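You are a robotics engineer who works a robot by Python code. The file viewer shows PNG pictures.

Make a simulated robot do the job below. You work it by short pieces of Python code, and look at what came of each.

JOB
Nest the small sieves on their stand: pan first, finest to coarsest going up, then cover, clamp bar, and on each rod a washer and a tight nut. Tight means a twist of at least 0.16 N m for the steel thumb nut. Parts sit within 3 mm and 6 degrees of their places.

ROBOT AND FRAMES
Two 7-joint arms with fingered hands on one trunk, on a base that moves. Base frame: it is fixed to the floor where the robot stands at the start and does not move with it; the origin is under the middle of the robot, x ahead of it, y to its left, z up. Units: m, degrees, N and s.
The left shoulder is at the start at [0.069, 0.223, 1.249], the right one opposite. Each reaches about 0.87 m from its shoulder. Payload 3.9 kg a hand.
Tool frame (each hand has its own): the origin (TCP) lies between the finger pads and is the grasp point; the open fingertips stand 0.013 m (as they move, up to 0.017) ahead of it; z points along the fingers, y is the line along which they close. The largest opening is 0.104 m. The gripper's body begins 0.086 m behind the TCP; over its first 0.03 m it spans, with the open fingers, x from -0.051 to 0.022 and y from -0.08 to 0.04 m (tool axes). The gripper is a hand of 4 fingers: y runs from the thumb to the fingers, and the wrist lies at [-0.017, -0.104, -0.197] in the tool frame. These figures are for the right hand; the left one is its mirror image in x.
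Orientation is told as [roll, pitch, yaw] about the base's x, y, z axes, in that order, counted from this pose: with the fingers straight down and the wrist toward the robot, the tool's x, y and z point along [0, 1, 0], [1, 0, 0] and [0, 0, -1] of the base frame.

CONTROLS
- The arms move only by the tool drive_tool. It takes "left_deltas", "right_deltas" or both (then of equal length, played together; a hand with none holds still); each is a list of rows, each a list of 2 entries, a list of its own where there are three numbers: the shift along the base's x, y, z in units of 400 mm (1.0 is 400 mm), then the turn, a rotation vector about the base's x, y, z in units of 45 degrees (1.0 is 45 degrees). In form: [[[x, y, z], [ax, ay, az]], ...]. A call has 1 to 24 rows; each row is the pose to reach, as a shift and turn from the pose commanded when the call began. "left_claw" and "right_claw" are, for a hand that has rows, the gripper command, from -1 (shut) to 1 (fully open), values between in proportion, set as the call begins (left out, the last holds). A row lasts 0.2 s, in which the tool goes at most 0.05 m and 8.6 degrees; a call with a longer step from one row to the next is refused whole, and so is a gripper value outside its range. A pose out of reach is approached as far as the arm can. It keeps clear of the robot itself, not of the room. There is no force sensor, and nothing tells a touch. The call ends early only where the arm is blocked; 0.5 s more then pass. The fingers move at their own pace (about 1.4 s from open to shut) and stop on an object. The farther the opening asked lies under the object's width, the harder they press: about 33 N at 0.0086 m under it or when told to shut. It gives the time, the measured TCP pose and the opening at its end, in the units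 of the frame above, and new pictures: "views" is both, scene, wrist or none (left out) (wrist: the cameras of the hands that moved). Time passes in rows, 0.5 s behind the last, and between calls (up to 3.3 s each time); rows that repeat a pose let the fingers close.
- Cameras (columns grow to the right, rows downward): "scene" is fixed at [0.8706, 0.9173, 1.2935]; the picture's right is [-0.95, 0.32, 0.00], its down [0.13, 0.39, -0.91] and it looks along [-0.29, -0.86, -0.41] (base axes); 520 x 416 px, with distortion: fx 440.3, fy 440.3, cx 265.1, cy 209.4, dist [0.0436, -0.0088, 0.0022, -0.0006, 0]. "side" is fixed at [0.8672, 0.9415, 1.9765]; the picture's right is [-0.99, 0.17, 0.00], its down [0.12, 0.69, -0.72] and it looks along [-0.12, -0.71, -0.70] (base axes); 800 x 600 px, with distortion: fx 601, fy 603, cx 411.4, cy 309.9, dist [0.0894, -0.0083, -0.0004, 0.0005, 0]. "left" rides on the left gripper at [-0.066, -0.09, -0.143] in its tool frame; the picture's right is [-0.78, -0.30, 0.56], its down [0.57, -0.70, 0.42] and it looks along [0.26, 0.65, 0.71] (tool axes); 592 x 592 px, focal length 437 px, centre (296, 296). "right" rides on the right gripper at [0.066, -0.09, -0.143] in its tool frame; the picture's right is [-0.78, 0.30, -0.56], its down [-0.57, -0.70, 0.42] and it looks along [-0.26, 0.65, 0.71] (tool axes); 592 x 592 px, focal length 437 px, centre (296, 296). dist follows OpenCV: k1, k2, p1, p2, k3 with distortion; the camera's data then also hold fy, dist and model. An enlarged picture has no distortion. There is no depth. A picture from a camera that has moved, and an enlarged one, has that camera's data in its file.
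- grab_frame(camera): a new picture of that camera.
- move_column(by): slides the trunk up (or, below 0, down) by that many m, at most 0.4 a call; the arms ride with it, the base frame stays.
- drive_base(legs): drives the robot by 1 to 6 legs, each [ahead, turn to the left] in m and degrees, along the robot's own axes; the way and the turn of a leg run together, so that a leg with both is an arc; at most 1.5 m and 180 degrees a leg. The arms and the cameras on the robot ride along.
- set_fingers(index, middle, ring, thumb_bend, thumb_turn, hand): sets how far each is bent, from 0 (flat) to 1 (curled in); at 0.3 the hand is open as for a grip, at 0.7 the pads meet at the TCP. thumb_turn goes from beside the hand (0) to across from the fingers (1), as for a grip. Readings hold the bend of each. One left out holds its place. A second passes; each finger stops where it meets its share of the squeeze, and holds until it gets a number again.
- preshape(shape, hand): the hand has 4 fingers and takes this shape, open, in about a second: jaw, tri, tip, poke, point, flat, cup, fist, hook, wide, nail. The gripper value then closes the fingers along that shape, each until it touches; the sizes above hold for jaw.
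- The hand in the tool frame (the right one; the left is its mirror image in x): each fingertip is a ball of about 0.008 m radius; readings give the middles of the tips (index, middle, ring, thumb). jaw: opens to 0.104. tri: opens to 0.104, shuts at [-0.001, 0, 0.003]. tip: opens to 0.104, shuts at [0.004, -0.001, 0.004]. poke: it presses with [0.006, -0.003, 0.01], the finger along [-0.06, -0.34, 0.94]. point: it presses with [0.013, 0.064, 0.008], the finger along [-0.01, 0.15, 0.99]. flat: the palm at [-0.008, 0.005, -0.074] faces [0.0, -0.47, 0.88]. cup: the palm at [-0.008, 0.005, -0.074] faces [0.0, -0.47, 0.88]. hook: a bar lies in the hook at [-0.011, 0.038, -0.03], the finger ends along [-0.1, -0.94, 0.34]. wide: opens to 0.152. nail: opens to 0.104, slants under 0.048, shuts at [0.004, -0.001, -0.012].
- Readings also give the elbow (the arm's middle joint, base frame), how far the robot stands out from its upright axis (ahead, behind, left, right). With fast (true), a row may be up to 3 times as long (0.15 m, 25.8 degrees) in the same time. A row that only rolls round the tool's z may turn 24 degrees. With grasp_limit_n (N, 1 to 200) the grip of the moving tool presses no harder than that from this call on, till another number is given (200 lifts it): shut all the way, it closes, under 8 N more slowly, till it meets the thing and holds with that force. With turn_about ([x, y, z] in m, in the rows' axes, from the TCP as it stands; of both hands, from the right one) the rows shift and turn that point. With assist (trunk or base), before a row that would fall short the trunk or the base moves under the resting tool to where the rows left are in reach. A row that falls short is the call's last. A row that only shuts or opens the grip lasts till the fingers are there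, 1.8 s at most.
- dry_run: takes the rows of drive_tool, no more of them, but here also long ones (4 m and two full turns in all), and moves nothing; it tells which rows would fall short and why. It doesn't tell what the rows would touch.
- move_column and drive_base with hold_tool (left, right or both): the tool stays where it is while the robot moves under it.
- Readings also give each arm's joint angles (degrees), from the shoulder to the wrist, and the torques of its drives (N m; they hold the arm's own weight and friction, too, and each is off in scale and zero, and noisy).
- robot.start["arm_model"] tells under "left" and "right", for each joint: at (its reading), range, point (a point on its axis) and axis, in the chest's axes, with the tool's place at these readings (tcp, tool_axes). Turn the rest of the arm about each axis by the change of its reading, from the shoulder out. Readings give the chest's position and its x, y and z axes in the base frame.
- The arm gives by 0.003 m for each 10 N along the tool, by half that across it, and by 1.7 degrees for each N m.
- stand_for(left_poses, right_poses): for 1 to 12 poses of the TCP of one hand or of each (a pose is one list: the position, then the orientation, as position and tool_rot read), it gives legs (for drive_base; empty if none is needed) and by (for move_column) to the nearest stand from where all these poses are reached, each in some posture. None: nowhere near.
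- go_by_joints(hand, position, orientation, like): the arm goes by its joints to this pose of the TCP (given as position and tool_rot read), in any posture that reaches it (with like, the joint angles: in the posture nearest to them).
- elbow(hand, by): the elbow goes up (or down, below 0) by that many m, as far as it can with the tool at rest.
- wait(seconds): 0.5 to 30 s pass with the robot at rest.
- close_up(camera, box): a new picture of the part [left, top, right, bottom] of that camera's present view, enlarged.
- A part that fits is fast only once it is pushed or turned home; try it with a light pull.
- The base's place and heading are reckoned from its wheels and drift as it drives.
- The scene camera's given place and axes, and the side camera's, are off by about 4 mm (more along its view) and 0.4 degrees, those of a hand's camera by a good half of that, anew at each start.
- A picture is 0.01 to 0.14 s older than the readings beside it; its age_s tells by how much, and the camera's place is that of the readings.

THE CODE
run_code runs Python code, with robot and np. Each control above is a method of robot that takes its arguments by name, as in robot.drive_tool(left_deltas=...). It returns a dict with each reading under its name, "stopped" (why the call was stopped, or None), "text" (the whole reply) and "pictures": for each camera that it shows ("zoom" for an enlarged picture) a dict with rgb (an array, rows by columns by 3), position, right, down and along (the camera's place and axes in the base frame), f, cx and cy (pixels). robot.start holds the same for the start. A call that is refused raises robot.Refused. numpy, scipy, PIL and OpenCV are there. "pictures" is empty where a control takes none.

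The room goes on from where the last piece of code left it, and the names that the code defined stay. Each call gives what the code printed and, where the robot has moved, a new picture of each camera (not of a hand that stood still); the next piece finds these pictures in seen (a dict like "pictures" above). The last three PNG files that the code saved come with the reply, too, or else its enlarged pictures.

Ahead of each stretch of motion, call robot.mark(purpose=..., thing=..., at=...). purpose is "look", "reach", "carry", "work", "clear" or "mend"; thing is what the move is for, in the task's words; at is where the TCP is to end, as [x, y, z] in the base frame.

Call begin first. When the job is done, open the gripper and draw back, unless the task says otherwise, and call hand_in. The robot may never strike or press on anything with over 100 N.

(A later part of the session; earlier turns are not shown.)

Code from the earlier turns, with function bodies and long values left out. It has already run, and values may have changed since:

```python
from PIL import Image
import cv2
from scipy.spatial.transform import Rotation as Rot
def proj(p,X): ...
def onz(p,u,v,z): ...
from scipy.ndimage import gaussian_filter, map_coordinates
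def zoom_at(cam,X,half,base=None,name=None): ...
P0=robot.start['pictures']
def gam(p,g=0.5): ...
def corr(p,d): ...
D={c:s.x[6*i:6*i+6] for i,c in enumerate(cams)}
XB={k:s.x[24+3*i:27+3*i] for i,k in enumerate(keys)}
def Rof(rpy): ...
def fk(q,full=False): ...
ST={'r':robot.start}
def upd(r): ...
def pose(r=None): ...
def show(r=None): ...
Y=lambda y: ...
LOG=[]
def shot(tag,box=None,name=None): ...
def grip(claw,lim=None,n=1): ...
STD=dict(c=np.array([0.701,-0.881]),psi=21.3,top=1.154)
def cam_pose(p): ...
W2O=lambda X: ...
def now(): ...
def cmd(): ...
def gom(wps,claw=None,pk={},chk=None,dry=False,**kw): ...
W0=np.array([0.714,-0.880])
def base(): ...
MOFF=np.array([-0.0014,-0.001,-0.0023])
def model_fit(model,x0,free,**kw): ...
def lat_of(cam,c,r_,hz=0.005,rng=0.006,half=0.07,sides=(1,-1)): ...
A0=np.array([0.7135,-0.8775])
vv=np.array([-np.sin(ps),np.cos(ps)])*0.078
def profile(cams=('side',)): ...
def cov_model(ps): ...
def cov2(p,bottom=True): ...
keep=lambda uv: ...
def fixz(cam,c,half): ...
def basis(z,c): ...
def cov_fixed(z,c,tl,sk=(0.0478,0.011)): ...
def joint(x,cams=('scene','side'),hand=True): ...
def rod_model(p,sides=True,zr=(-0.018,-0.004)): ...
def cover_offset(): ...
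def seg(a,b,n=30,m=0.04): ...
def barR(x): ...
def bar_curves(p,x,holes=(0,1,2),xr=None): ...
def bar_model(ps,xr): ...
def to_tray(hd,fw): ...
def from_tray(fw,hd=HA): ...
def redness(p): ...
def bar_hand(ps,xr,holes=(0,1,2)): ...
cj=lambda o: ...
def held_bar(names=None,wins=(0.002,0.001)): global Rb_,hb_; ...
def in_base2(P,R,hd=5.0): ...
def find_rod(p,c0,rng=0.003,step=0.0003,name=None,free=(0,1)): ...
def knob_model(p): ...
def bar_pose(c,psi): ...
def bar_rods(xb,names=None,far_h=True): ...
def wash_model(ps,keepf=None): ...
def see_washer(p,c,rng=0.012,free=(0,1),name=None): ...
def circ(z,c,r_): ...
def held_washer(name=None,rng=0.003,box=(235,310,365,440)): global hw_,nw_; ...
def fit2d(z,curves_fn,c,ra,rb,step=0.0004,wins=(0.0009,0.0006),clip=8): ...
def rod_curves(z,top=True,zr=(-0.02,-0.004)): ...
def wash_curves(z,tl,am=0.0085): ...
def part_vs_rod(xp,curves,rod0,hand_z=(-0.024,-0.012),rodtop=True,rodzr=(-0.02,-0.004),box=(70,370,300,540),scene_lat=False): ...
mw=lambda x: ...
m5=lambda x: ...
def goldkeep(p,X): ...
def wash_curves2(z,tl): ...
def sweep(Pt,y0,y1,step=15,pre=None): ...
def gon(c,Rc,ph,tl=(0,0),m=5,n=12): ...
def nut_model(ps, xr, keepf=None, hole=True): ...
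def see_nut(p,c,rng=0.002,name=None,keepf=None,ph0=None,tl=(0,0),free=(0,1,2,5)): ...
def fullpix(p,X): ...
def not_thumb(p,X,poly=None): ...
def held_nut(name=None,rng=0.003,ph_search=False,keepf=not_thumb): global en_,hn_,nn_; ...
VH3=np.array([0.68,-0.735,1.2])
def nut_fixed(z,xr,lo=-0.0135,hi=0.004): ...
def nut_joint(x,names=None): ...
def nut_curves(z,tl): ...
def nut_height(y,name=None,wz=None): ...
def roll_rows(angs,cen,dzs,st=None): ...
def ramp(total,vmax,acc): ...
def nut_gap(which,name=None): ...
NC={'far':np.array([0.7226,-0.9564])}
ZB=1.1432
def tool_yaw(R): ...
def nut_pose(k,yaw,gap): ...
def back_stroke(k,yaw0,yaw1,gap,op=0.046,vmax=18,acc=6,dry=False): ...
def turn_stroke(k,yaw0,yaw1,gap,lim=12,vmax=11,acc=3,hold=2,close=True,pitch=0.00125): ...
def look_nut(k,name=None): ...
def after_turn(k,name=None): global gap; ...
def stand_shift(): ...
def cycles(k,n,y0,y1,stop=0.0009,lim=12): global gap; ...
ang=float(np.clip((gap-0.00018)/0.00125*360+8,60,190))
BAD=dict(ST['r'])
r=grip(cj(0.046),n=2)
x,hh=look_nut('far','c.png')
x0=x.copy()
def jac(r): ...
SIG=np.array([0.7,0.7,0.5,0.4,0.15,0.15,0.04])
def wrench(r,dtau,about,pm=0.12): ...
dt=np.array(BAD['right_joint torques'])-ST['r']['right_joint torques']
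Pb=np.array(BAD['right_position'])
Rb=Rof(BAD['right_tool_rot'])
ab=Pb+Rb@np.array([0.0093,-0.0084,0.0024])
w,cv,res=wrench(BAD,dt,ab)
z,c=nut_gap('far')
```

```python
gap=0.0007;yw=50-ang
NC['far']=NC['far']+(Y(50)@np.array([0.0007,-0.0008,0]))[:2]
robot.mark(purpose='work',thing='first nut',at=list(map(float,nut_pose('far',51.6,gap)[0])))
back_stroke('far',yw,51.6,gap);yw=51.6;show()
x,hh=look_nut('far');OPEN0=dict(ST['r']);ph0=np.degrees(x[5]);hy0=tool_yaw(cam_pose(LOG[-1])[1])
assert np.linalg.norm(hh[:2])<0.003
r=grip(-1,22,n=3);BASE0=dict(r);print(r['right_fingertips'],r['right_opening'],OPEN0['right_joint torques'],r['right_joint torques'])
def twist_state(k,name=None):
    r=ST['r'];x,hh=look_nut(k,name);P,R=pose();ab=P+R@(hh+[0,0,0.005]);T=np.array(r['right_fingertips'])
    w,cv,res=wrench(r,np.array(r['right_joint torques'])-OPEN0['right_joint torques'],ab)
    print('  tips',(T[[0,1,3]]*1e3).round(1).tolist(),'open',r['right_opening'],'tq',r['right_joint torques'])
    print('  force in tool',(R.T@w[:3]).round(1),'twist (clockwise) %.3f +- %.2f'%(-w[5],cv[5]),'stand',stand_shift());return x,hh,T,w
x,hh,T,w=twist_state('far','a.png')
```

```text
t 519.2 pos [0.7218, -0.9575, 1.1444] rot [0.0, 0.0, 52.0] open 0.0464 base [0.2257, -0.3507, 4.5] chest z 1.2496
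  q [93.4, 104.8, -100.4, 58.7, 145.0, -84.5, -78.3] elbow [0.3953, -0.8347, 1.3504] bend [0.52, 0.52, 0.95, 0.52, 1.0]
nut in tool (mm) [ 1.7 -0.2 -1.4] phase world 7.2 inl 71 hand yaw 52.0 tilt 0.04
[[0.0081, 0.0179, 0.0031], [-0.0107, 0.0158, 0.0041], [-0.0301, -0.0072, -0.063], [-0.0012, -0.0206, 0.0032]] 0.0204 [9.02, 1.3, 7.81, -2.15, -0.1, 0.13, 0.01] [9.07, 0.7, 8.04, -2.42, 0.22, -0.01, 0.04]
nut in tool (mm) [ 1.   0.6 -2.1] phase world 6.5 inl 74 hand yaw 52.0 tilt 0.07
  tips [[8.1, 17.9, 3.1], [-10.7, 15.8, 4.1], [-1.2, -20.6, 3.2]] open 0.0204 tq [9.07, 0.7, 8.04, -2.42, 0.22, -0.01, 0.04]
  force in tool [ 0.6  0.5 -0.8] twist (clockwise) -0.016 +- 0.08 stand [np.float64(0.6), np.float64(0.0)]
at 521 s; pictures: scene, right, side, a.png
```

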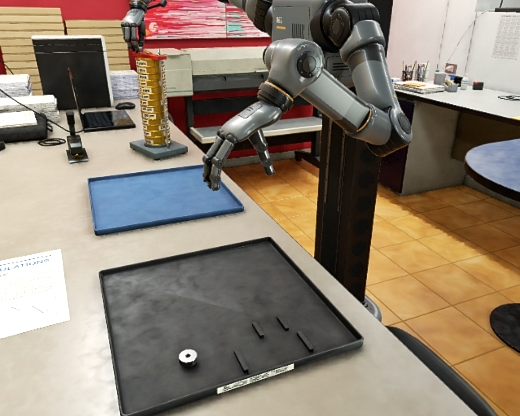

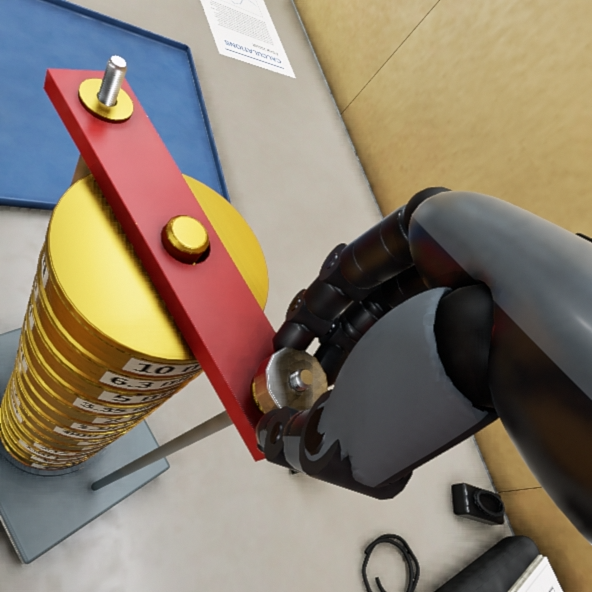

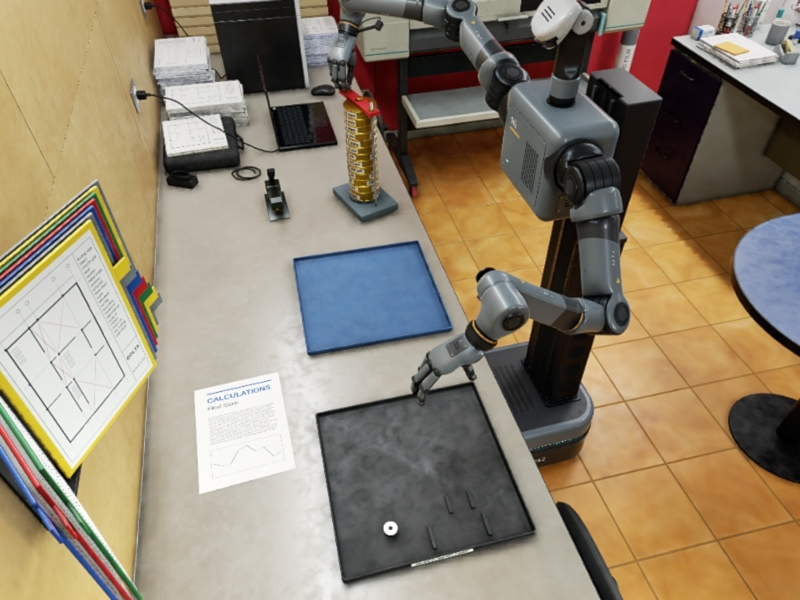

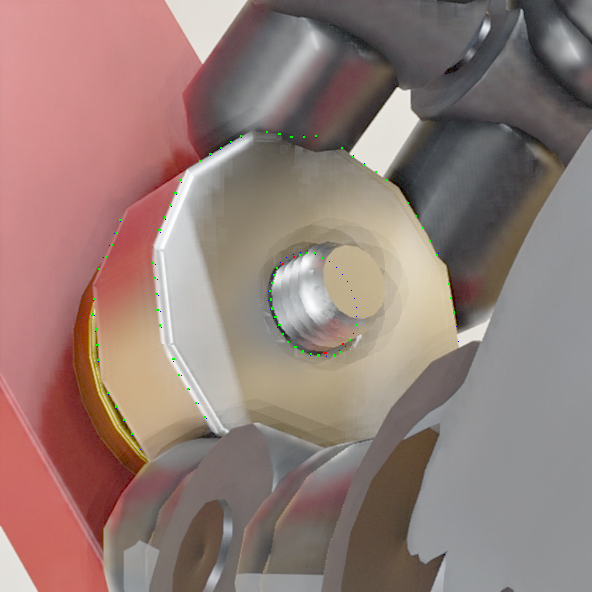

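```python
def tstep(k,a,name='a.png',n=2):
    global yw
    P0_=nut_pose(k,yw,gap)[0];angs=-a*np.arange(1,n+1)/n
    rows=[[list(map(float,(nut_pose(k,yw+b,gap)[0]-P0_)/0.4)),[0.0,0.0,float(b/45)]] for b in angs]
    upd(robot.drive_tool(right_deltas=rows));yw-=a;print('yaw commanded',yw);return twist_state(k,name)
x,hh,T,w=tstep('far',8)
```

```text
yaw commanded 43.6
nut in tool (mm) [-0.   0.5 -2.1] phase world 21.8 inl 69 hand yaw 44.0 tilt 0.11
  tips [[7.7, 17.1, 3.2], [-10.6, 16.6, 4.1], [-1.7, -19.7, 3.1]] open 0.0195 tq [8.58, 1.26, 8.93, -2.06, -0.06, 0.53, 0.14]
  force in tool [-1.   0.9 -0.6] twist (clockwise) 0.187 +- 0.08 stand [np.float64(0.7), np.float64(0.0)]
at 522 s; pictures: scene, right, side, a.png
```

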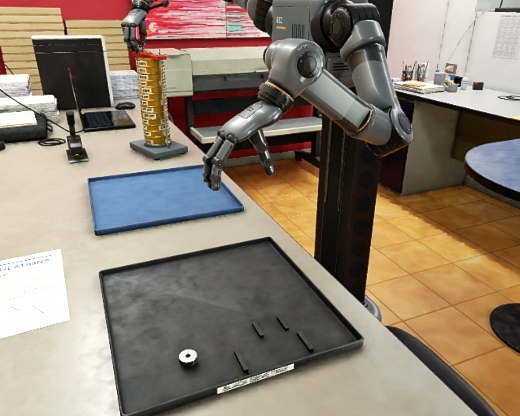

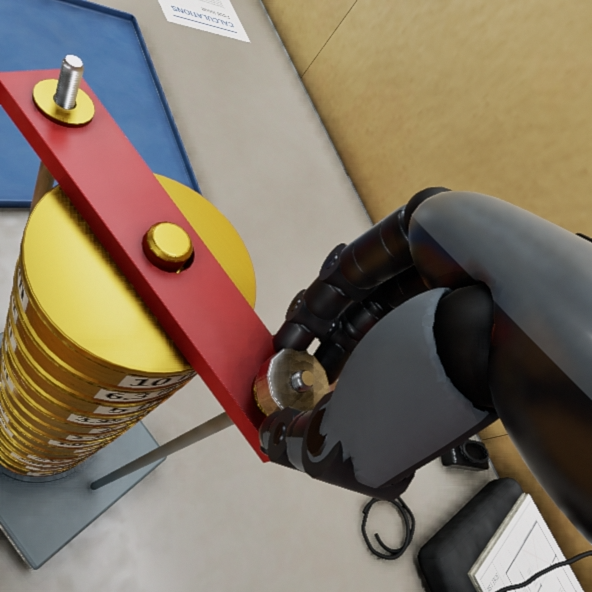

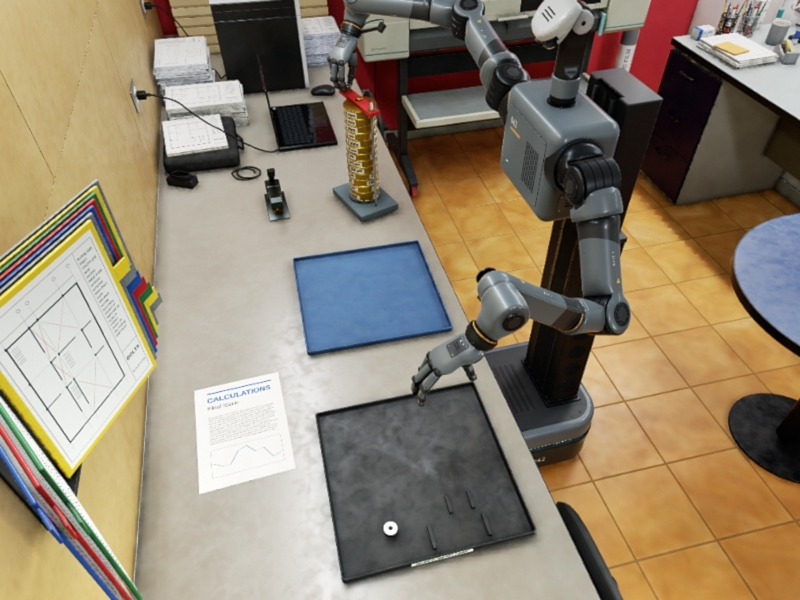

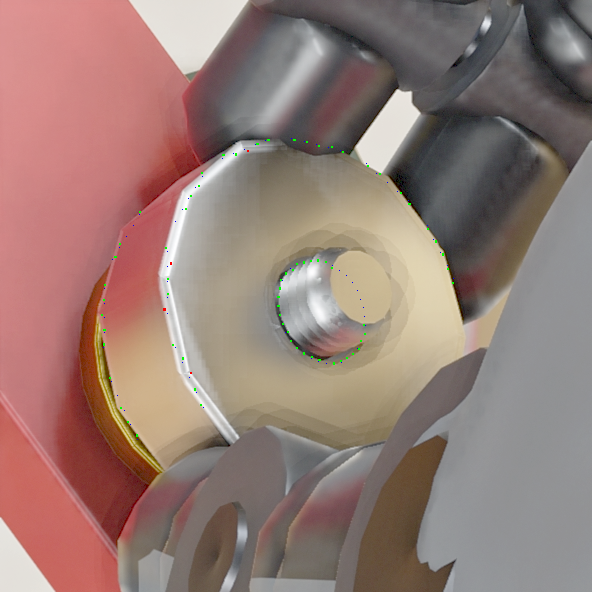

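```python
import io,contextlib
def nut_phase(p,x,name=None):
    q=gam(p,0.6);kf=lambda q_,X:not_thumb(p,X);out=[]
    for ph in np.radians(np.arange(0,30,3.75)):
        x0=x.copy();x0[5]=ph;y=model_fit(nut_model([q],x0,kf),x0,[0,1,2,5],wins=(0.0005,0.0003),fs=0.05,quiet=True);out.append((model_fit.inl,y))
    out.sort(key=lambda t:-t[0]);nut_phase.all=[(o[0],round(np.degrees(o[1][5])%30,1)) for o in out]
    return model_fit(nut_model([q],out[0][1],kf),out[0][1],[0,1,2,5],wins=(0.0003,),fs=0.05,quiet=True,names=[name] if name else None)
def look_nut(k,name=None,p=None):
    p=p or shot('hn',[235,320,355,440]);P,R=cam_pose(p);c=np.r_[NC[k],ZB+gap+0.0035]+np.r_[(R@MOFF)[:2],0]
    with contextlib.redirect_stdout(io.StringIO()):x=see_nut(p,c,0.0035,None,not_thumb,free=(0,1,2,5));x=nut_phase(p,x,name)
    hh=R.T@(x[:3]-P)-MOFF;print('nut in tool (mm)',(hh*1e3).round(1),'phase world %.1f'%(np.degrees(x[5])%30),nut_phase.all[:4],'hand yaw %.1f tilt %.2f'%(tool_yaw(R),np.degrees(np.arccos(-R[2,2]))));return x,hh
HN_=[q for q in LOG if q['tag']=='hn']
for q in HN_[-9:-1]:look_nut('far',None,q)
x,hh=look_nut('far','a.png',HN_[-1])
```

```text
nut in tool (mm) [ 1.9 -1.7 -3. ] phase world 13.1 [(54, np.float64(13.2)), (53, np.float64(13.0)), (53, np.float64(13.2)), (51, np.float64(13.6))] hand yaw 50.4 tilt 0.35
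nut in tool (mm) [-0.7 -0.9 -1.7] phase world 22.9 [(57, np.float64(22.6)), (55, np.float64(22.8)), (52, np.float64(23.2)), (49, np.float64(23.0))] hand yaw -139.8 tilt 0.41
nut in tool (mm) [ 1.5 -1.2 -1.8] phase world 22.7 [(54, np.float64(23.0)), (48, np.float64(22.5)), (48, np.float64(22.9)), (48, np.float64(22.9))] hand yaw 50.5 tilt 0.36
nut in tool (mm) [ 8.3 -6.9 -0.5] phase world 6.5 [(54, np.float64(6.5)), (54, np.float64(6.4)), (51, np.float64(6.1)), (51, np.float64(6.7))] hand yaw -136.3 tilt 0.12
nut in tool (mm) [ 9.5 -8.6 -3. ] phase world 6.1 [(60, np.float64(5.7)), (60, np.float64(6.5)), (60, np.float64(6.5)), (58, np.float64(7.1))] hand yaw -136.3 tilt 0.12
nut in tool (mm) [-1.3  2.1 -0.5] phase world 6.3 [(56, np.float64(6.8)), (56, np.float64(6.6)), (54, np.float64(7.9)), (52, np.float64(5.8))] hand yaw -136.7 tilt 0.29
nut in tool (mm) [ 1.6 -0.  -1.2] phase world 7.1 [(53, np.float64(6.6)), (52, np.float64(7.2)), (52, np.float64(7.6)), (51, np.float64(7.1))] hand yaw 52.0 tilt 0.04
nut in tool (mm) [ 1.2  0.5 -2.3] phase world 5.2 [(52, np.float64(4.5)), (43, np.float64(6.6)), (41, np.float64(7.3)), (41, np.float64(10.8))] hand yaw 52.0 tilt 0.07
nut in tool (mm) [ 0.6 -0.  -2.9] phase world 6.5 [(43, np.float64(6.6)), (41, np.float64(3.3)), (41, np.float64(6.8)), (40, np.float64(4.9))] hand yaw 44.0 tilt 0.11
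at 522 s; pictures: a.png
```

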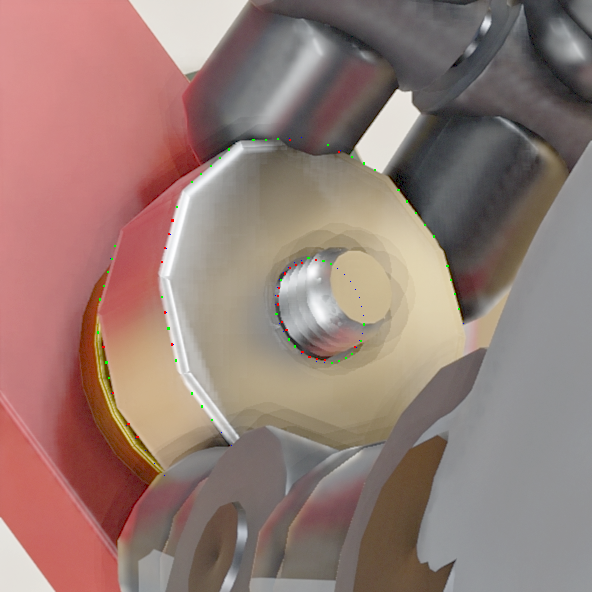

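```python
def rectify(p,c,half=0.02,n=400):
    g_=np.linspace(-half,half,n);X,Yy=np.meshgrid(g_,-g_);uv=proj(p,np.c_[c[0]+X.ravel(),c[1]+Yy.ravel(),np.full(n*n,c[2])]).astype(np.float32)
    return cv2.remap(p['rgb'],uv[:,0].reshape(n,n),uv[:,1].reshape(n,n),cv2.INTER_CUBIC),X,Yy
def flat_phase(p,c,show=None):
    "phase of the corners (degrees, mod 30) from the direction of the edges round the nut's top"
    I,X,Yy=rectify(p,c);I=np.log(I.astype(float)+20);r_=np.hypot(X,Yy);P,R=cam_pose(p);at=np.degrees(np.arctan2(X*R[0,0]+Yy*R[1,0],X*R[0,1]+Yy*R[1,1]))
    m=(r_>0.0136)&(r_<0.0156)&(at>50)&(at<135);gx=np.stack([gaussian_filter(I[...,k],2.0,order=(0,1)) for k in range(3)]);gy=-np.stack([gaussian_filter(I[...,k],2.0,order=(1,0)) for k in range(3)])
    a=np.arctan2(gy,gx);w=(gx**2+gy**2);rad=np.abs(np.cos(a-np.arctan2(Yy,X)))>0.93;s=np.sum((w*np.exp(12j*a)*rad)[:,m]);q=abs(s)/np.sum((w*rad)[:,m])
    return round((np.degrees(np.angle(s))/12+15)%30,2),round(q,2)
for q in HN_[-9:]:
    with contextlib.redirect_stdout(io.StringIO()):x_,hh_=look_nut('far',None,q)
    print(flat_phase(q,x_[:3]),round(np.degrees(x_[5])%30,1),round(tool_yaw(cam_pose(q)[1]),1))
```

```text
(np.float64(11.85), np.float64(0.68)) 13.1 50.4
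(np.float64(22.61), np.float64(0.83)) 22.9 -139.8
(np.float64(22.35), np.float64(0.64)) 22.7 50.5
(np.float64(6.74), np.float64(0.86)) 6.5 -136.3
(np.float64(6.6), np.float64(0.82)) 6.1 -136.3
(np.float64(6.84), np.float64(0.78)) 6.3 -136.7
(np.float64(6.25), np.float64(0.79)) 7.1 52.0
(np.float64(6.79), np.float64(0.74)) 5.2 52.0
(np.float64(5.09), np.float64(0.7)) 6.5 44.0
at 522 s; pictures: none, as the robot has not moved
```

```python
def twist_state(k,name=None):
    r=ST['r']
    with contextlib.redirect_stdout(io.StringIO()):x,hh=look_nut(k,name)
    p=LOG[-1];ph=flat_phase(p,x[:3]);P,R=pose();ab=P+R@(hh+[0,0,0.005]);T=np.array(r['right_fingertips'])
    w,cv,res=wrench(r,np.array(r['right_joint torques'])-OPEN0['right_joint torques'],ab)
    print('  phase',ph,'fit',round(np.degrees(x[5])%30,1),'nut in tool',(hh*1e3).round(1),'hand yaw %.1f'%tool_yaw(cam_pose(p)[1]))
    print('  tips',(T[[0,1,3]]*1e3).round(1).tolist(),'open',r['right_opening'],'tq',r['right_joint torques'])
    print('  force in tool',(R.T@w[:3]).round(1),'twist (clockwise) %.3f +- %.2f'%(-w[5],cv[5]),'stand',stand_shift());return x,hh,T,w
x,hh,T,w=tstep('far',8)
```

```text
yaw commanded 35.6
  phase (np.float64(4.67), np.float64(0.54)) fit 5.2 nut in tool [-0.3  0.2 -2.1] hand yaw 36.2
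  tips [[7.7, 17.1, 3.2], [-10.6, 16.6, 4.1], [-0.5, -19.6, 2.6]] open 0.0195 tq [7.65, 1.96, 9.88, -3.28, -0.64, 1.25, 0.07]
  force in tool [-4.5  0.5 -1.5] twist (clockwise) 0.261 +- 0.08 stand [np.float64(0.6), np.float64(0.0)]
at 523 s; pictures: scene, right, side, a.png
```

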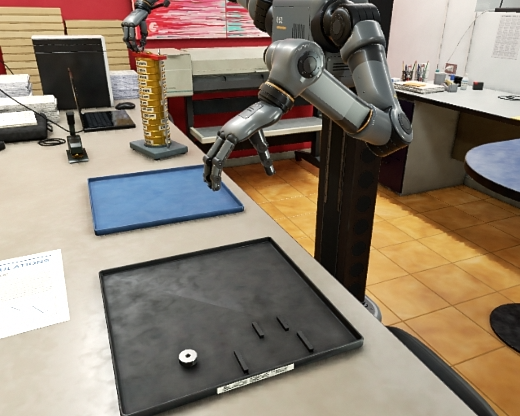

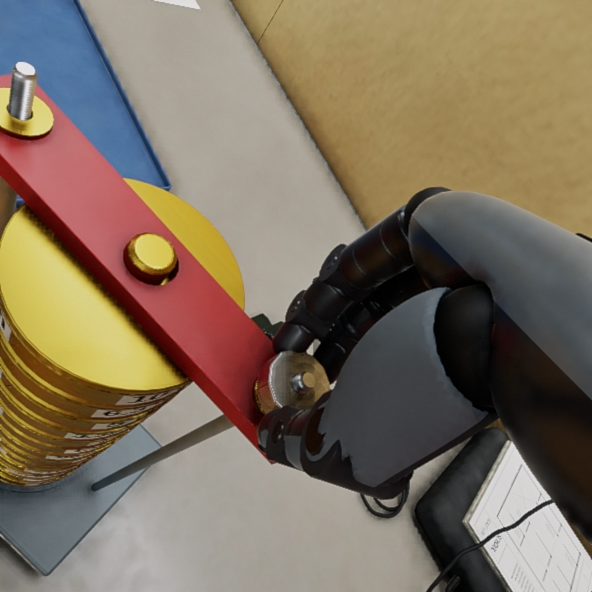

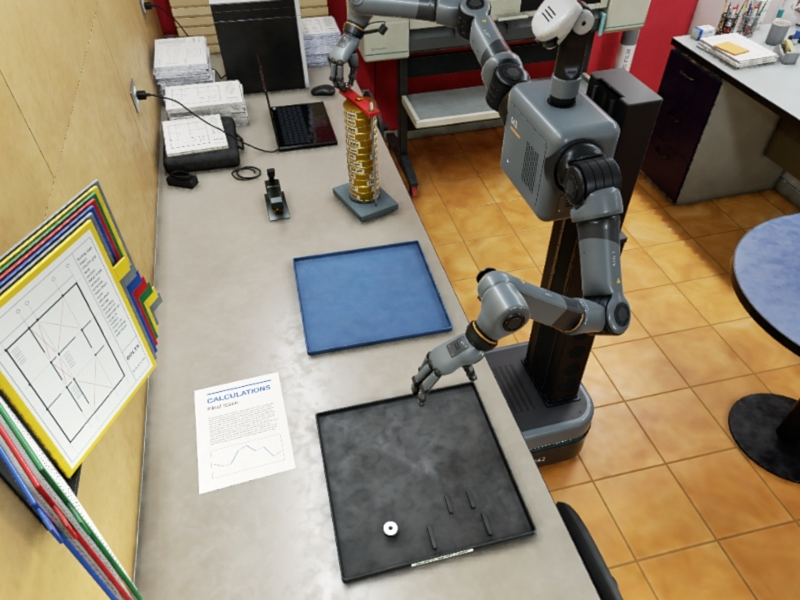

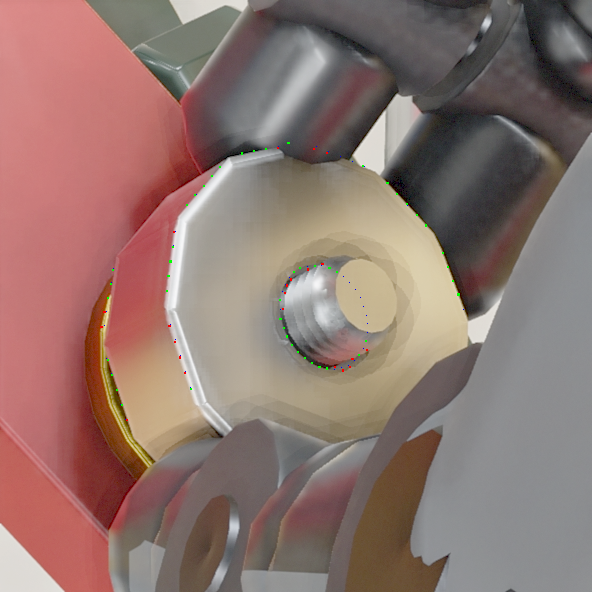

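```python
r=grip(-1,200,n=3);x,hh,T,w=twist_state('far')
if abs(T[3,0])<0.004 and np.linalg.norm(hh[:2])<0.003:x,hh,T,w=tstep('far',7)
```

```text
phase (np.float64(5.29), np.float64(0.52)) fit 6.6 nut in tool [-0.3  0.5 -2.3] hand yaw 36.2
  tips [[7.7, 17.1, 3.2], [-10.6, 16.6, 4.1], [0.3, -19.0, 1.4]] open 0.0184 tq [7.96, 1.59, 9.72, -3.55, -0.42, 1.21, 0.03]
  force in tool [-4.3  0.7 -1.7] twist (clockwise) 0.185 +- 0.08 stand [np.float64(0.7), np.float64(0.0)]
yaw commanded 28.6
  phase (np.float64(6.18), np.float64(0.61)) fit 6.6 nut in tool [-1.3  1.1 -1.6] hand yaw 29.7
  tips [[7.7, 17.1, 3.2], [-10.6, 16.6, 4.1], [-2.1, -18.6, 2.0]] open 0.0177 tq [7.83, 1.12, 10.93, -4.32, -0.9, 1.89, 0.13]
  force in tool [-6.9  2.1 -2.7] twist (clockwise) 0.396 +- 0.09 stand [np.float64(0.7), np.float64(0.0)]
at 525 s; pictures: scene, right, side, a.png
```

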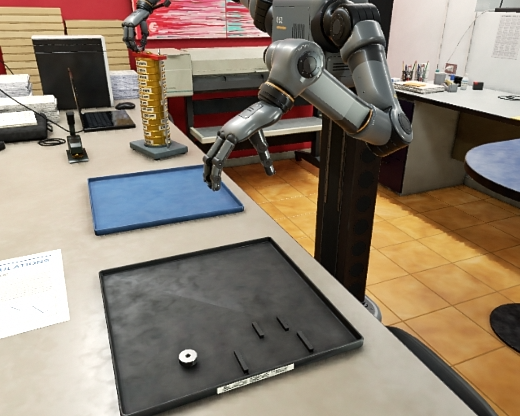

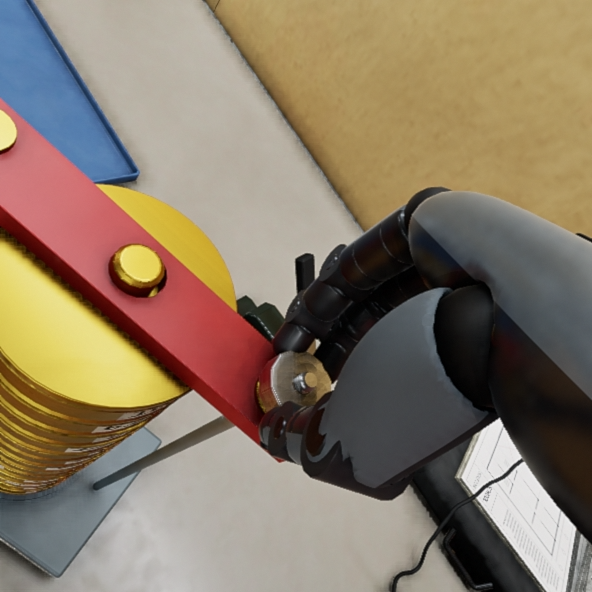

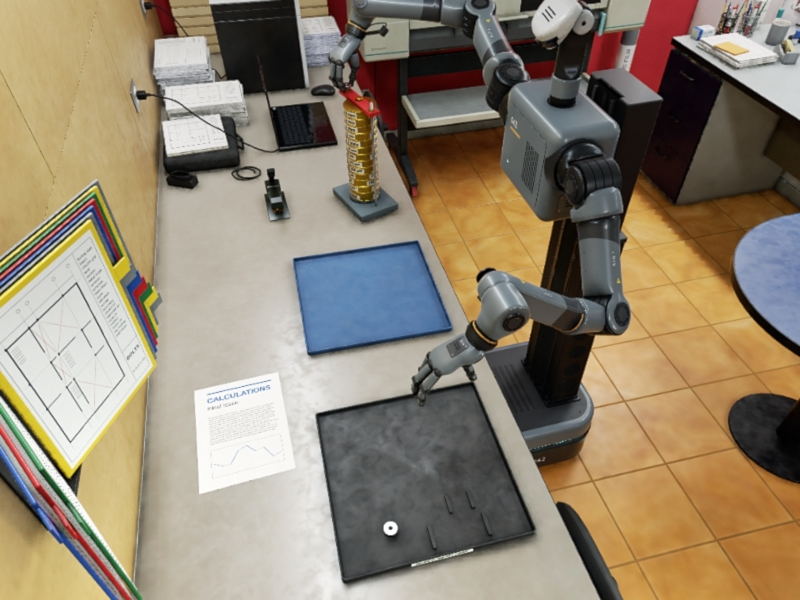

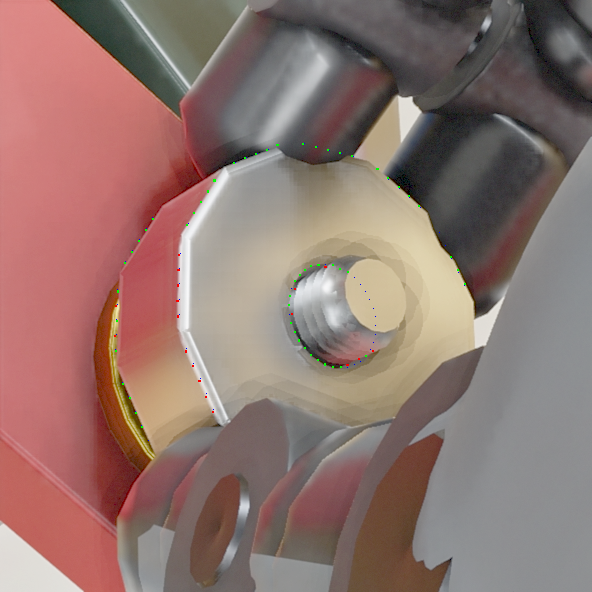

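```python
LOADED=dict(ST['r']);hhL=hh.copy();pL=LOG[-1]
robot.mark(purpose='clear',thing='first nut',at=list(map(float,VH3)))
r=grip(cj(0.046),n=1);show();print(r['right_joint torques'],LOADED['right_joint torques'],LOADED['right_joint angles'])
P,R=pose(LOADED);w,cv,res=wrench(LOADED,np.array(LOADED['right_joint torques'])-r['right_joint torques'],P+R@(hhL+[0,0,0.005]));print('force',(R.T@w[:3]).round(1),'moment',w[3:].round(3),cv.round(2),res.round(1))
with contextlib.redirect_stdout(io.StringIO()):x,hh=look_nut('far','c.png')
print(flat_phase(LOG[-1],x[:3]),np.degrees(x[5])%30,hh,tool_yaw(cam_pose(LOG[-1])[1]));x0=x.copy();x0[3:5]=0;g_=nut_height(x0,'a.png')
FAR_PHASE=flat_phase(LOG[-1],x[:3])[0]-STD['psi']
st=cmd();W=[(st[0]+[0,0,0.05],st[1],0.025),(VH3,Y(20))];path=gom(W,dry=True,pk=dict(startv=0.25,v=0.046))
# the reach to the last nut, as it will be seen from the base at the tray
def as_now(P,R,b):
    bn=base();Rz=Rot.from_euler('z',bn[2]-b[2],degrees=True).as_matrix();return Rz@(np.array(P)-np.r_[b[:2],0])+np.r_[bn[:2],0],Rz@R
g=W2O(XB['nut1'])+[0.007,-0.014,0];print(g)
for hd,fw,yy in((66,0.15,70),(72,0.15,70),(72,0.19,70),(72,0.17,55)):
    b=[0.227+fw*np.cos(np.radians(hd)),-0.351+fw*np.sin(np.radians(hd)),hd];print(hd,fw,np.round(b,3),yy,end=' ')
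    gom(W+[as_now(g+[0,0,0.1],Y(yy),b),as_now(g+[0,0,-0.006],Y(yy),b)],dry=True,pk=dict(v=0.046))
```

```text
t 526.1 pos [0.7205, -0.9572, 1.1441] rot [-0.1, 0.2, 28.8] open 0.0467 base [0.2257, -0.3507, 4.5] chest z 1.2491
  q [93.1, 116.5, -97.7, 77.9, 134.6, -67.0, -51.9] elbow [0.3351, -0.842, 1.3515] bend [0.52, 0.52, 0.95, 0.51, 1.0]
[6.95, 1.13, 9.4, -2.12, -0.23, 0.38, -0.03] [7.83, 1.12, 10.93, -4.32, -0.9, 1.89, 0.13] [93.2, 116.3, -97.9, 77.7, 135.0, -67.4, -52.7]
force [-6.   1.6 -2.2] moment [-0.011  0.035 -0.409] [0.89 0.65 1.15 0.12 0.11 0.09] [ 0.3  1.  -0.4  0.3  0.3  0.3 -0.1 -0.1  0.3]
(np.float64(6.38), np.float64(0.68)) 7.016946798710011 [ 0.001   0.0009 -0.0011] 28.91836218410934
gap hub-washer 0.74 mm [0.0024 0.0029] [0.0022 0.0035] 61 69
9 rows every row is in reach
right fingertips at the last pose, as now bent (base frame): [[0.706, -0.715, 1.196], [0.712, -0.735, 1.196], [0.684, -0.766, 1.254], [0.65, -0.746, 1.197]]
[0.8262 0.328  0.7724]
66 0.15 [ 0.288 -0.214 66.   ] 70 21 rows every row is in reach
right fingertips at the last pose, as now bent (base frame): [[0.988, -0.551, 0.762], [0.99, -0.572, 0.762], [0.956, -0.596, 0.821], [0.927, -0.57, 0.764]]
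72 0.15 [ 0.273 -0.208 72.   ] 70 20 rows every row is in reach
right fingertips at the last pose, as now bent (base frame): [[0.963, -0.645, 0.762], [0.963, -0.666, 0.762], [0.927, -0.686, 0.821], [0.901, -0.658, 0.764]]
72 0.19 [ 0.286 -0.17  72.   ] 70 19 rows every row is in reach
right fingertips at the last pose, as now bent (base frame): [[0.923, -0.648, 0.762], [0.923, -0.669, 0.762], [0.887, -0.69, 0.821], [0.861, -0.661, 0.764]]
72 0.17 [ 0.28  -0.189 72.   ] 55 20 rows every row is in reach
right fingertips at the last pose, as now bent (base frame): [[0.945, -0.655, 0.762], [0.94, -0.675, 0.762], [0.9, -0.686, 0.821], [0.882, -0.651, 0.764]]
at 526 s; pictures: scene, right, side, c.png, a.png
```

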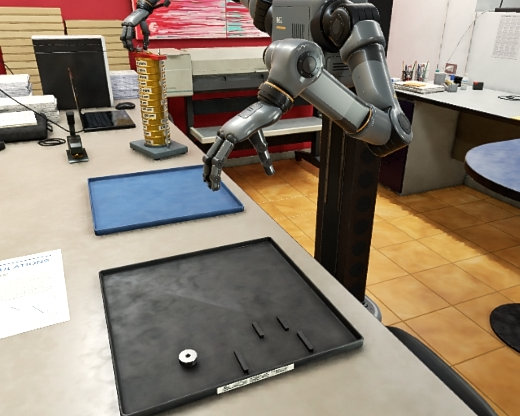

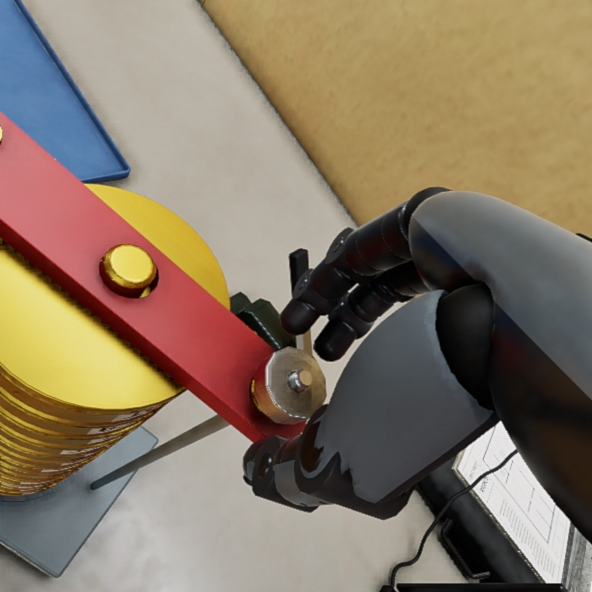

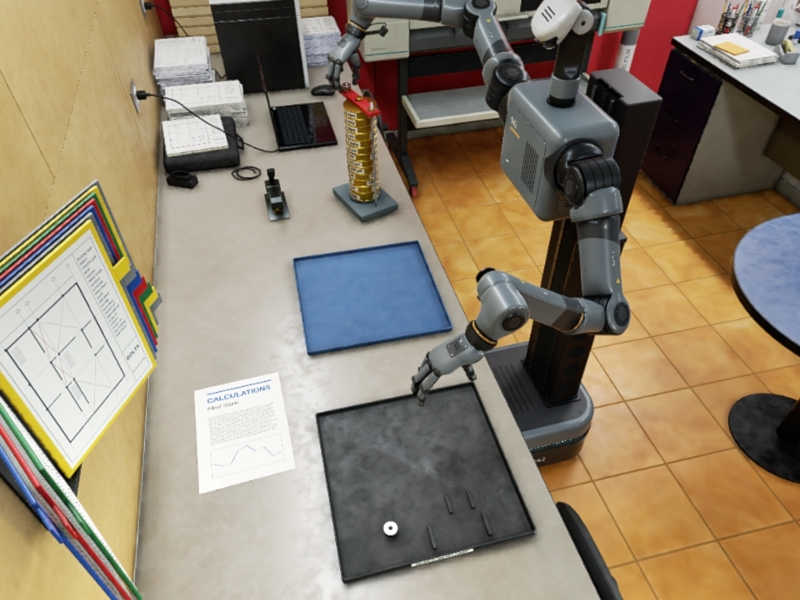

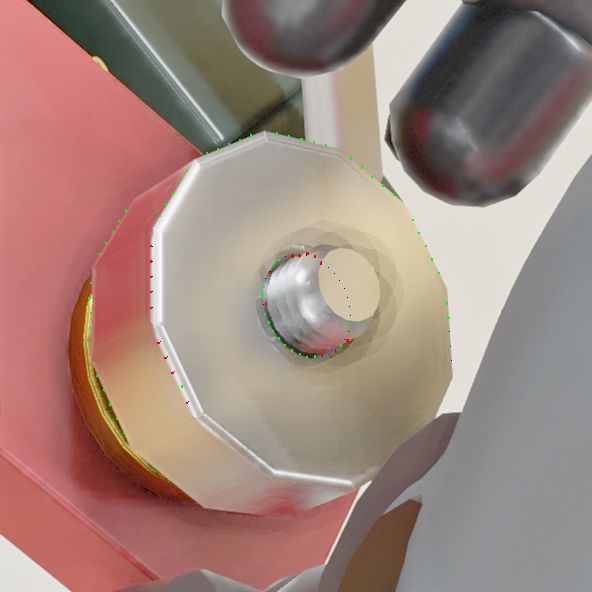

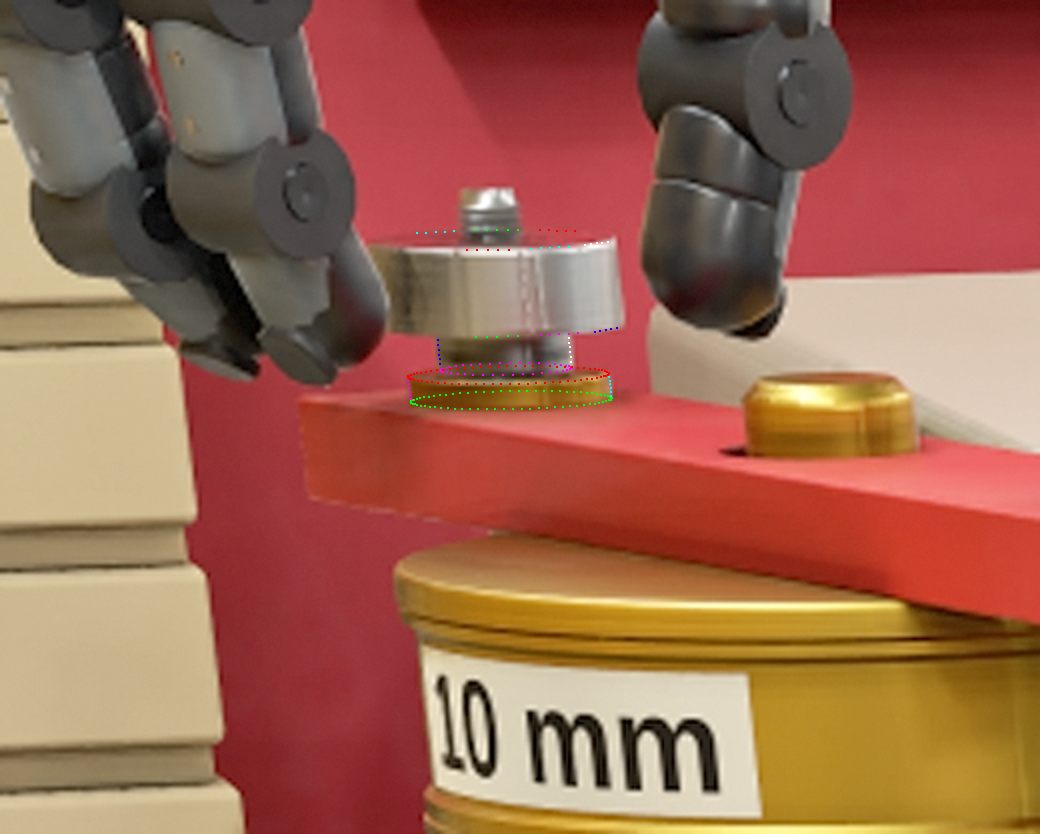

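```python
robot.mark(purpose='reach',thing='second nut',at=list(map(float,g)))
b=[0.227+0.175*np.cos(np.radians(75)),-0.351+0.175*np.sin(np.radians(75)),75]
gom(W+[as_now(g+[0,0,0.1],Y(77),b),as_now(g+[0,0,-0.006],Y(77),b)],dry=True,pk=dict(v=0.046))
gom(W,pk=dict(startv=0.25,v=0.046));show()
assert not ST['r'].get('stopped')
zoom_at('scene',np.r_[W0,1.135],0.055,corr(P0['scene'],D['scene']),'c.png')
to_tray(74,0.175);show()
assert not ST['r'].get('stopped')
gom([(g+[-0.005,-0.03,0.11],Y(77),0.05),(g+[0.0,0,0.04],Y(77))],pk=dict(v=0.048));show();print(ST['r']['right_fingertips'])
p=shot('nut',[170,330,320,480],'a.png')
```

```text
19 rows every row is in reach
right fingertips at the last pose, as now bent (base frame): [[0.921, -0.689, 0.762], [0.922, -0.71, 0.762], [0.888, -0.733, 0.821], [0.86, -0.706, 0.764]]
t 528.3 pos [0.6824, -0.7356, 1.2012] rot [0.0, 0.3, 20.1] open 0.0457 base [0.2257, -0.3507, 4.5] chest z 1.2487
  q [98.4, 135.1, -84.2, 131.9, 111.6, -60.9, 1.9] elbow [0.2461, -0.8301, 1.3388] bend [0.52, 0.52, 0.95, 0.52, 1.0]
t 533.0 pos [0.7884, 0.106, 1.2009] rot [0.1, 0.2, 90.3] open 0.0457 base [0.2738, -0.1858, 74.5] chest z 1.2488
  q [98.3, 135.2, -84.1, 131.8, 111.9, -61.0, 1.7] elbow [0.728, -0.3341, 1.3405] bend [0.52, 0.52, 0.95, 0.52, 1.0]
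t 535.7 pos [0.8283, 0.3302, 0.8104] rot [0.2, -0.1, 76.9] open 0.0457 base [0.2738, -0.1858, 74.5] chest z 1.2492
  q [57.5, 67.9, -98.0, 78.1, 46.7, -14.9, 61.4] elbow [0.7761, -0.06, 1.2096] bend [0.52, 0.52, 0.95, 0.52, 1.0]
[[0.0106, 0.0305, 0.0044], [-0.0118, 0.03, 0.0039], [-0.0302, -0.0074, -0.0549], [-0.0004, -0.0318, 0.0021]]
at 536 s; pictures: scene, right, left, side, c.png, a.png
```

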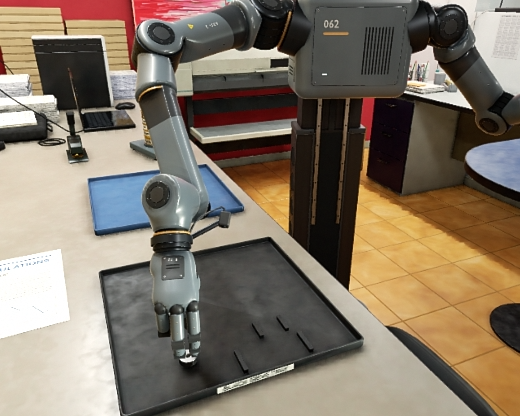

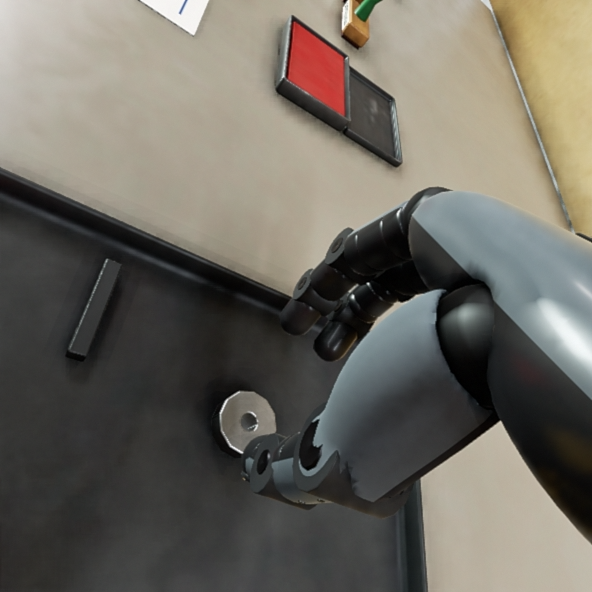

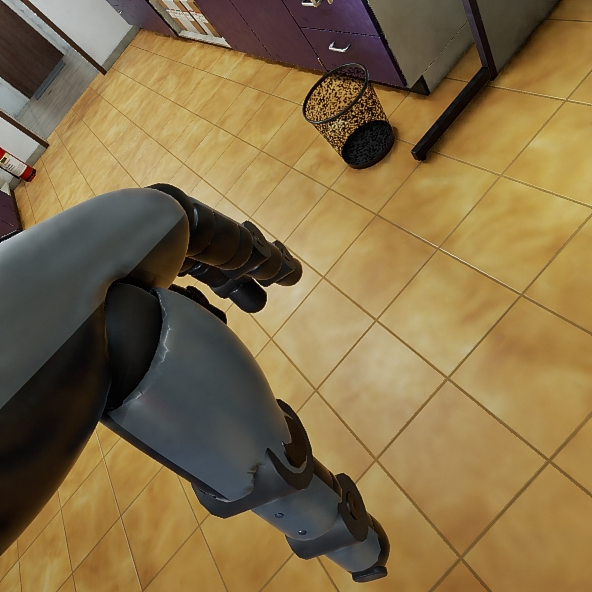

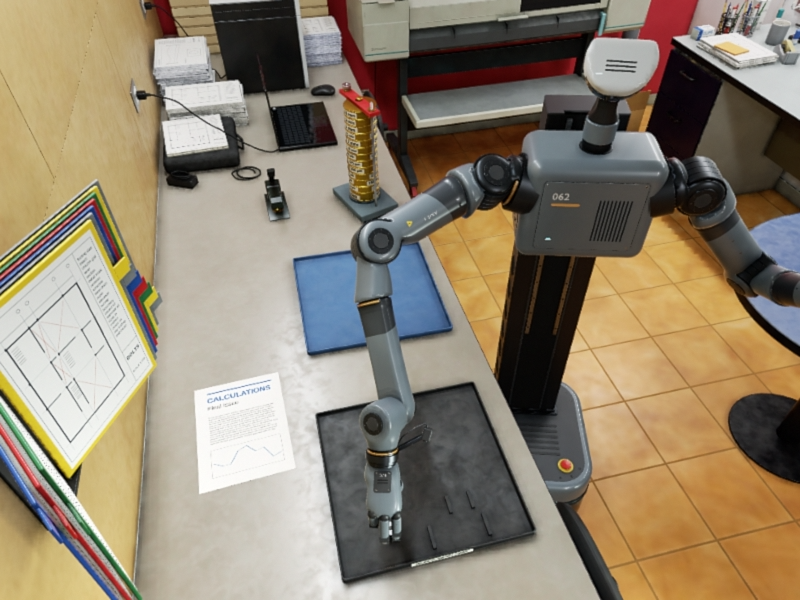

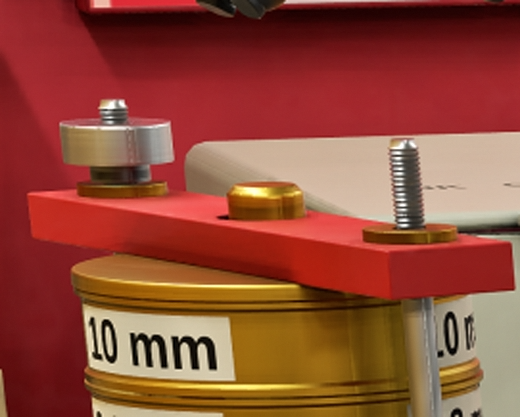

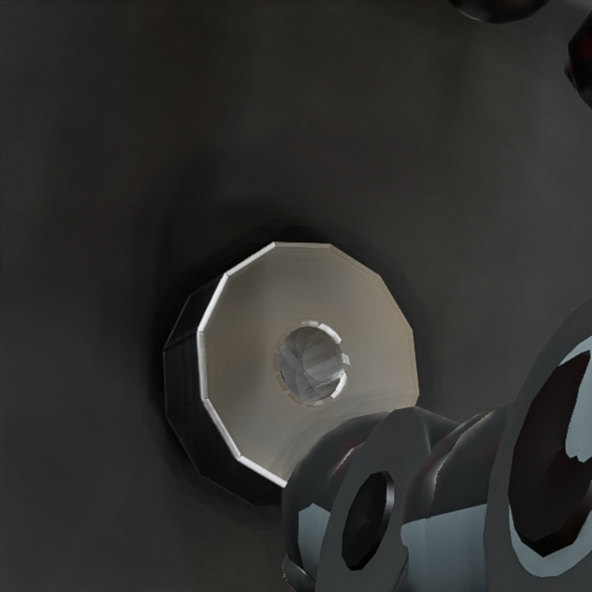

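```python
c0=onz(p,311,362,0.7718);xn=see_nut(p,c0,0.001,free=(0,1,5));xn3=see_nut(p,xn[:3],0.0005,'a.png',ph0=xn[5]);print(np.degrees(xn3[5]),flat_phase(p,xn3[:3]),now()[0],cmd()[0],pose()[0])
c=0.5*(xn[:3]+xn3[:3]);yawn=np.degrees(xn3[5])+15;yawn+=30*round((77-yawn)/30);HN=np.array([-0.0008,-0.0008,-0.0035])
off=0.5*(cmd()[0]-now()[0]);gp=c-Y(yawn)@HN+off;print(gp,off,yawn)
assert abs(xn3[2]-0.7718)<0.003 and abs(yawn-77)<6
gom([(gp+[0,0,0.026],Y(yawn),0.008),(gp,Y(yawn))],pk=dict(v=0.016));show()
pq=shot('nut',[230,310,370,450]);xq=see_nut(pq,c,0.003,None,not_thumb,xn3[5]);P,R=cam_pose(pq);hq=R.T@(xq[:3]-P);print('before closing',hq)
assert np.linalg.norm(hq-HN)<0.004
r=grip(-1,16,n=3);show();print(r['right_fingertips'])
hn_=hq.copy();nn_=np.array([0,0,-1.]);en_=R.T@np.array([np.cos(xn3[5]),np.sin(xn3[5]),0]);x=held_nut('b.png')
```

```text
fit [0.8316 0.3247 0.7718 0.     0.     0.0313 0.0151 0.01   0.0043] inl 104/104 rms 0.082
fit [0.832  0.325  0.7708 0.     0.     0.0339 0.0151 0.01   0.0043] inl 99/103 rms 0.067
1.9432971626435662 (np.float64(1.92), np.float64(0.82)) [0.8286 0.331  0.8114] [0.8263 0.3281 0.8126] [0.8283 0.3302 0.8104]
[0.83   0.3244 0.7684] [-0.0012 -0.0014  0.0006] 76.94329716264357
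t 537.4 pos [0.8305, 0.3257, 0.7688] rot [0.0, 0.0, 76.9] open 0.0457 base [0.2738, -0.1858, 74.5] chest z 1.2492
  q [51.6, 62.7, -94.9, 70.6, 42.5, -12.3, 62.5] elbow [0.7675, -0.0536, 1.1756] bend [0.52, 0.52, 0.95, 0.52, 1.0]
fit [0.8315 0.324  0.7722 0.     0.     0.0301 0.0151 0.01   0.0043] inl 86/87 rms 0.078
before closing [-0.0001 -0.0011 -0.0026]
t 539.3 pos [0.8306, 0.3257, 0.7684] rot [0.0, 0.0, 76.9] open 0.0213 base [0.2738, -0.1858, 74.5] chest z 1.2492
  q [51.5, 62.7, -94.9, 70.5, 42.5, -12.3, 62.5] elbow [0.7675, -0.0536, 1.1756] bend [0.62, 0.64, 0.98, 0.61, 1.0]
[[0.0076, 0.0186, 0.0046], [-0.0106, 0.0152, 0.0047], [-0.0297, -0.0066, -0.0588], [-0.0002, -0.0206, 0.0029]]
fit [ 0.832   0.325   0.7711  0.     -0.0029  0.0566  0.0151  0.01    0.0043] inl 87/87 rms 0.076
fit [ 0.832   0.325   0.7712 -0.0144 -0.015   0.0577  0.0151  0.01    0.0043] inl 85/87 rms 0.070
nut in tool [-0.0002 -0.0001 -0.002 ] [ 0.0151  0.0113 -0.9998] tilt [-0.8 -0.9] phase in tool 16.4 world 3.3
at 539 s; pictures: scene, right, side, a.png, b.png
```

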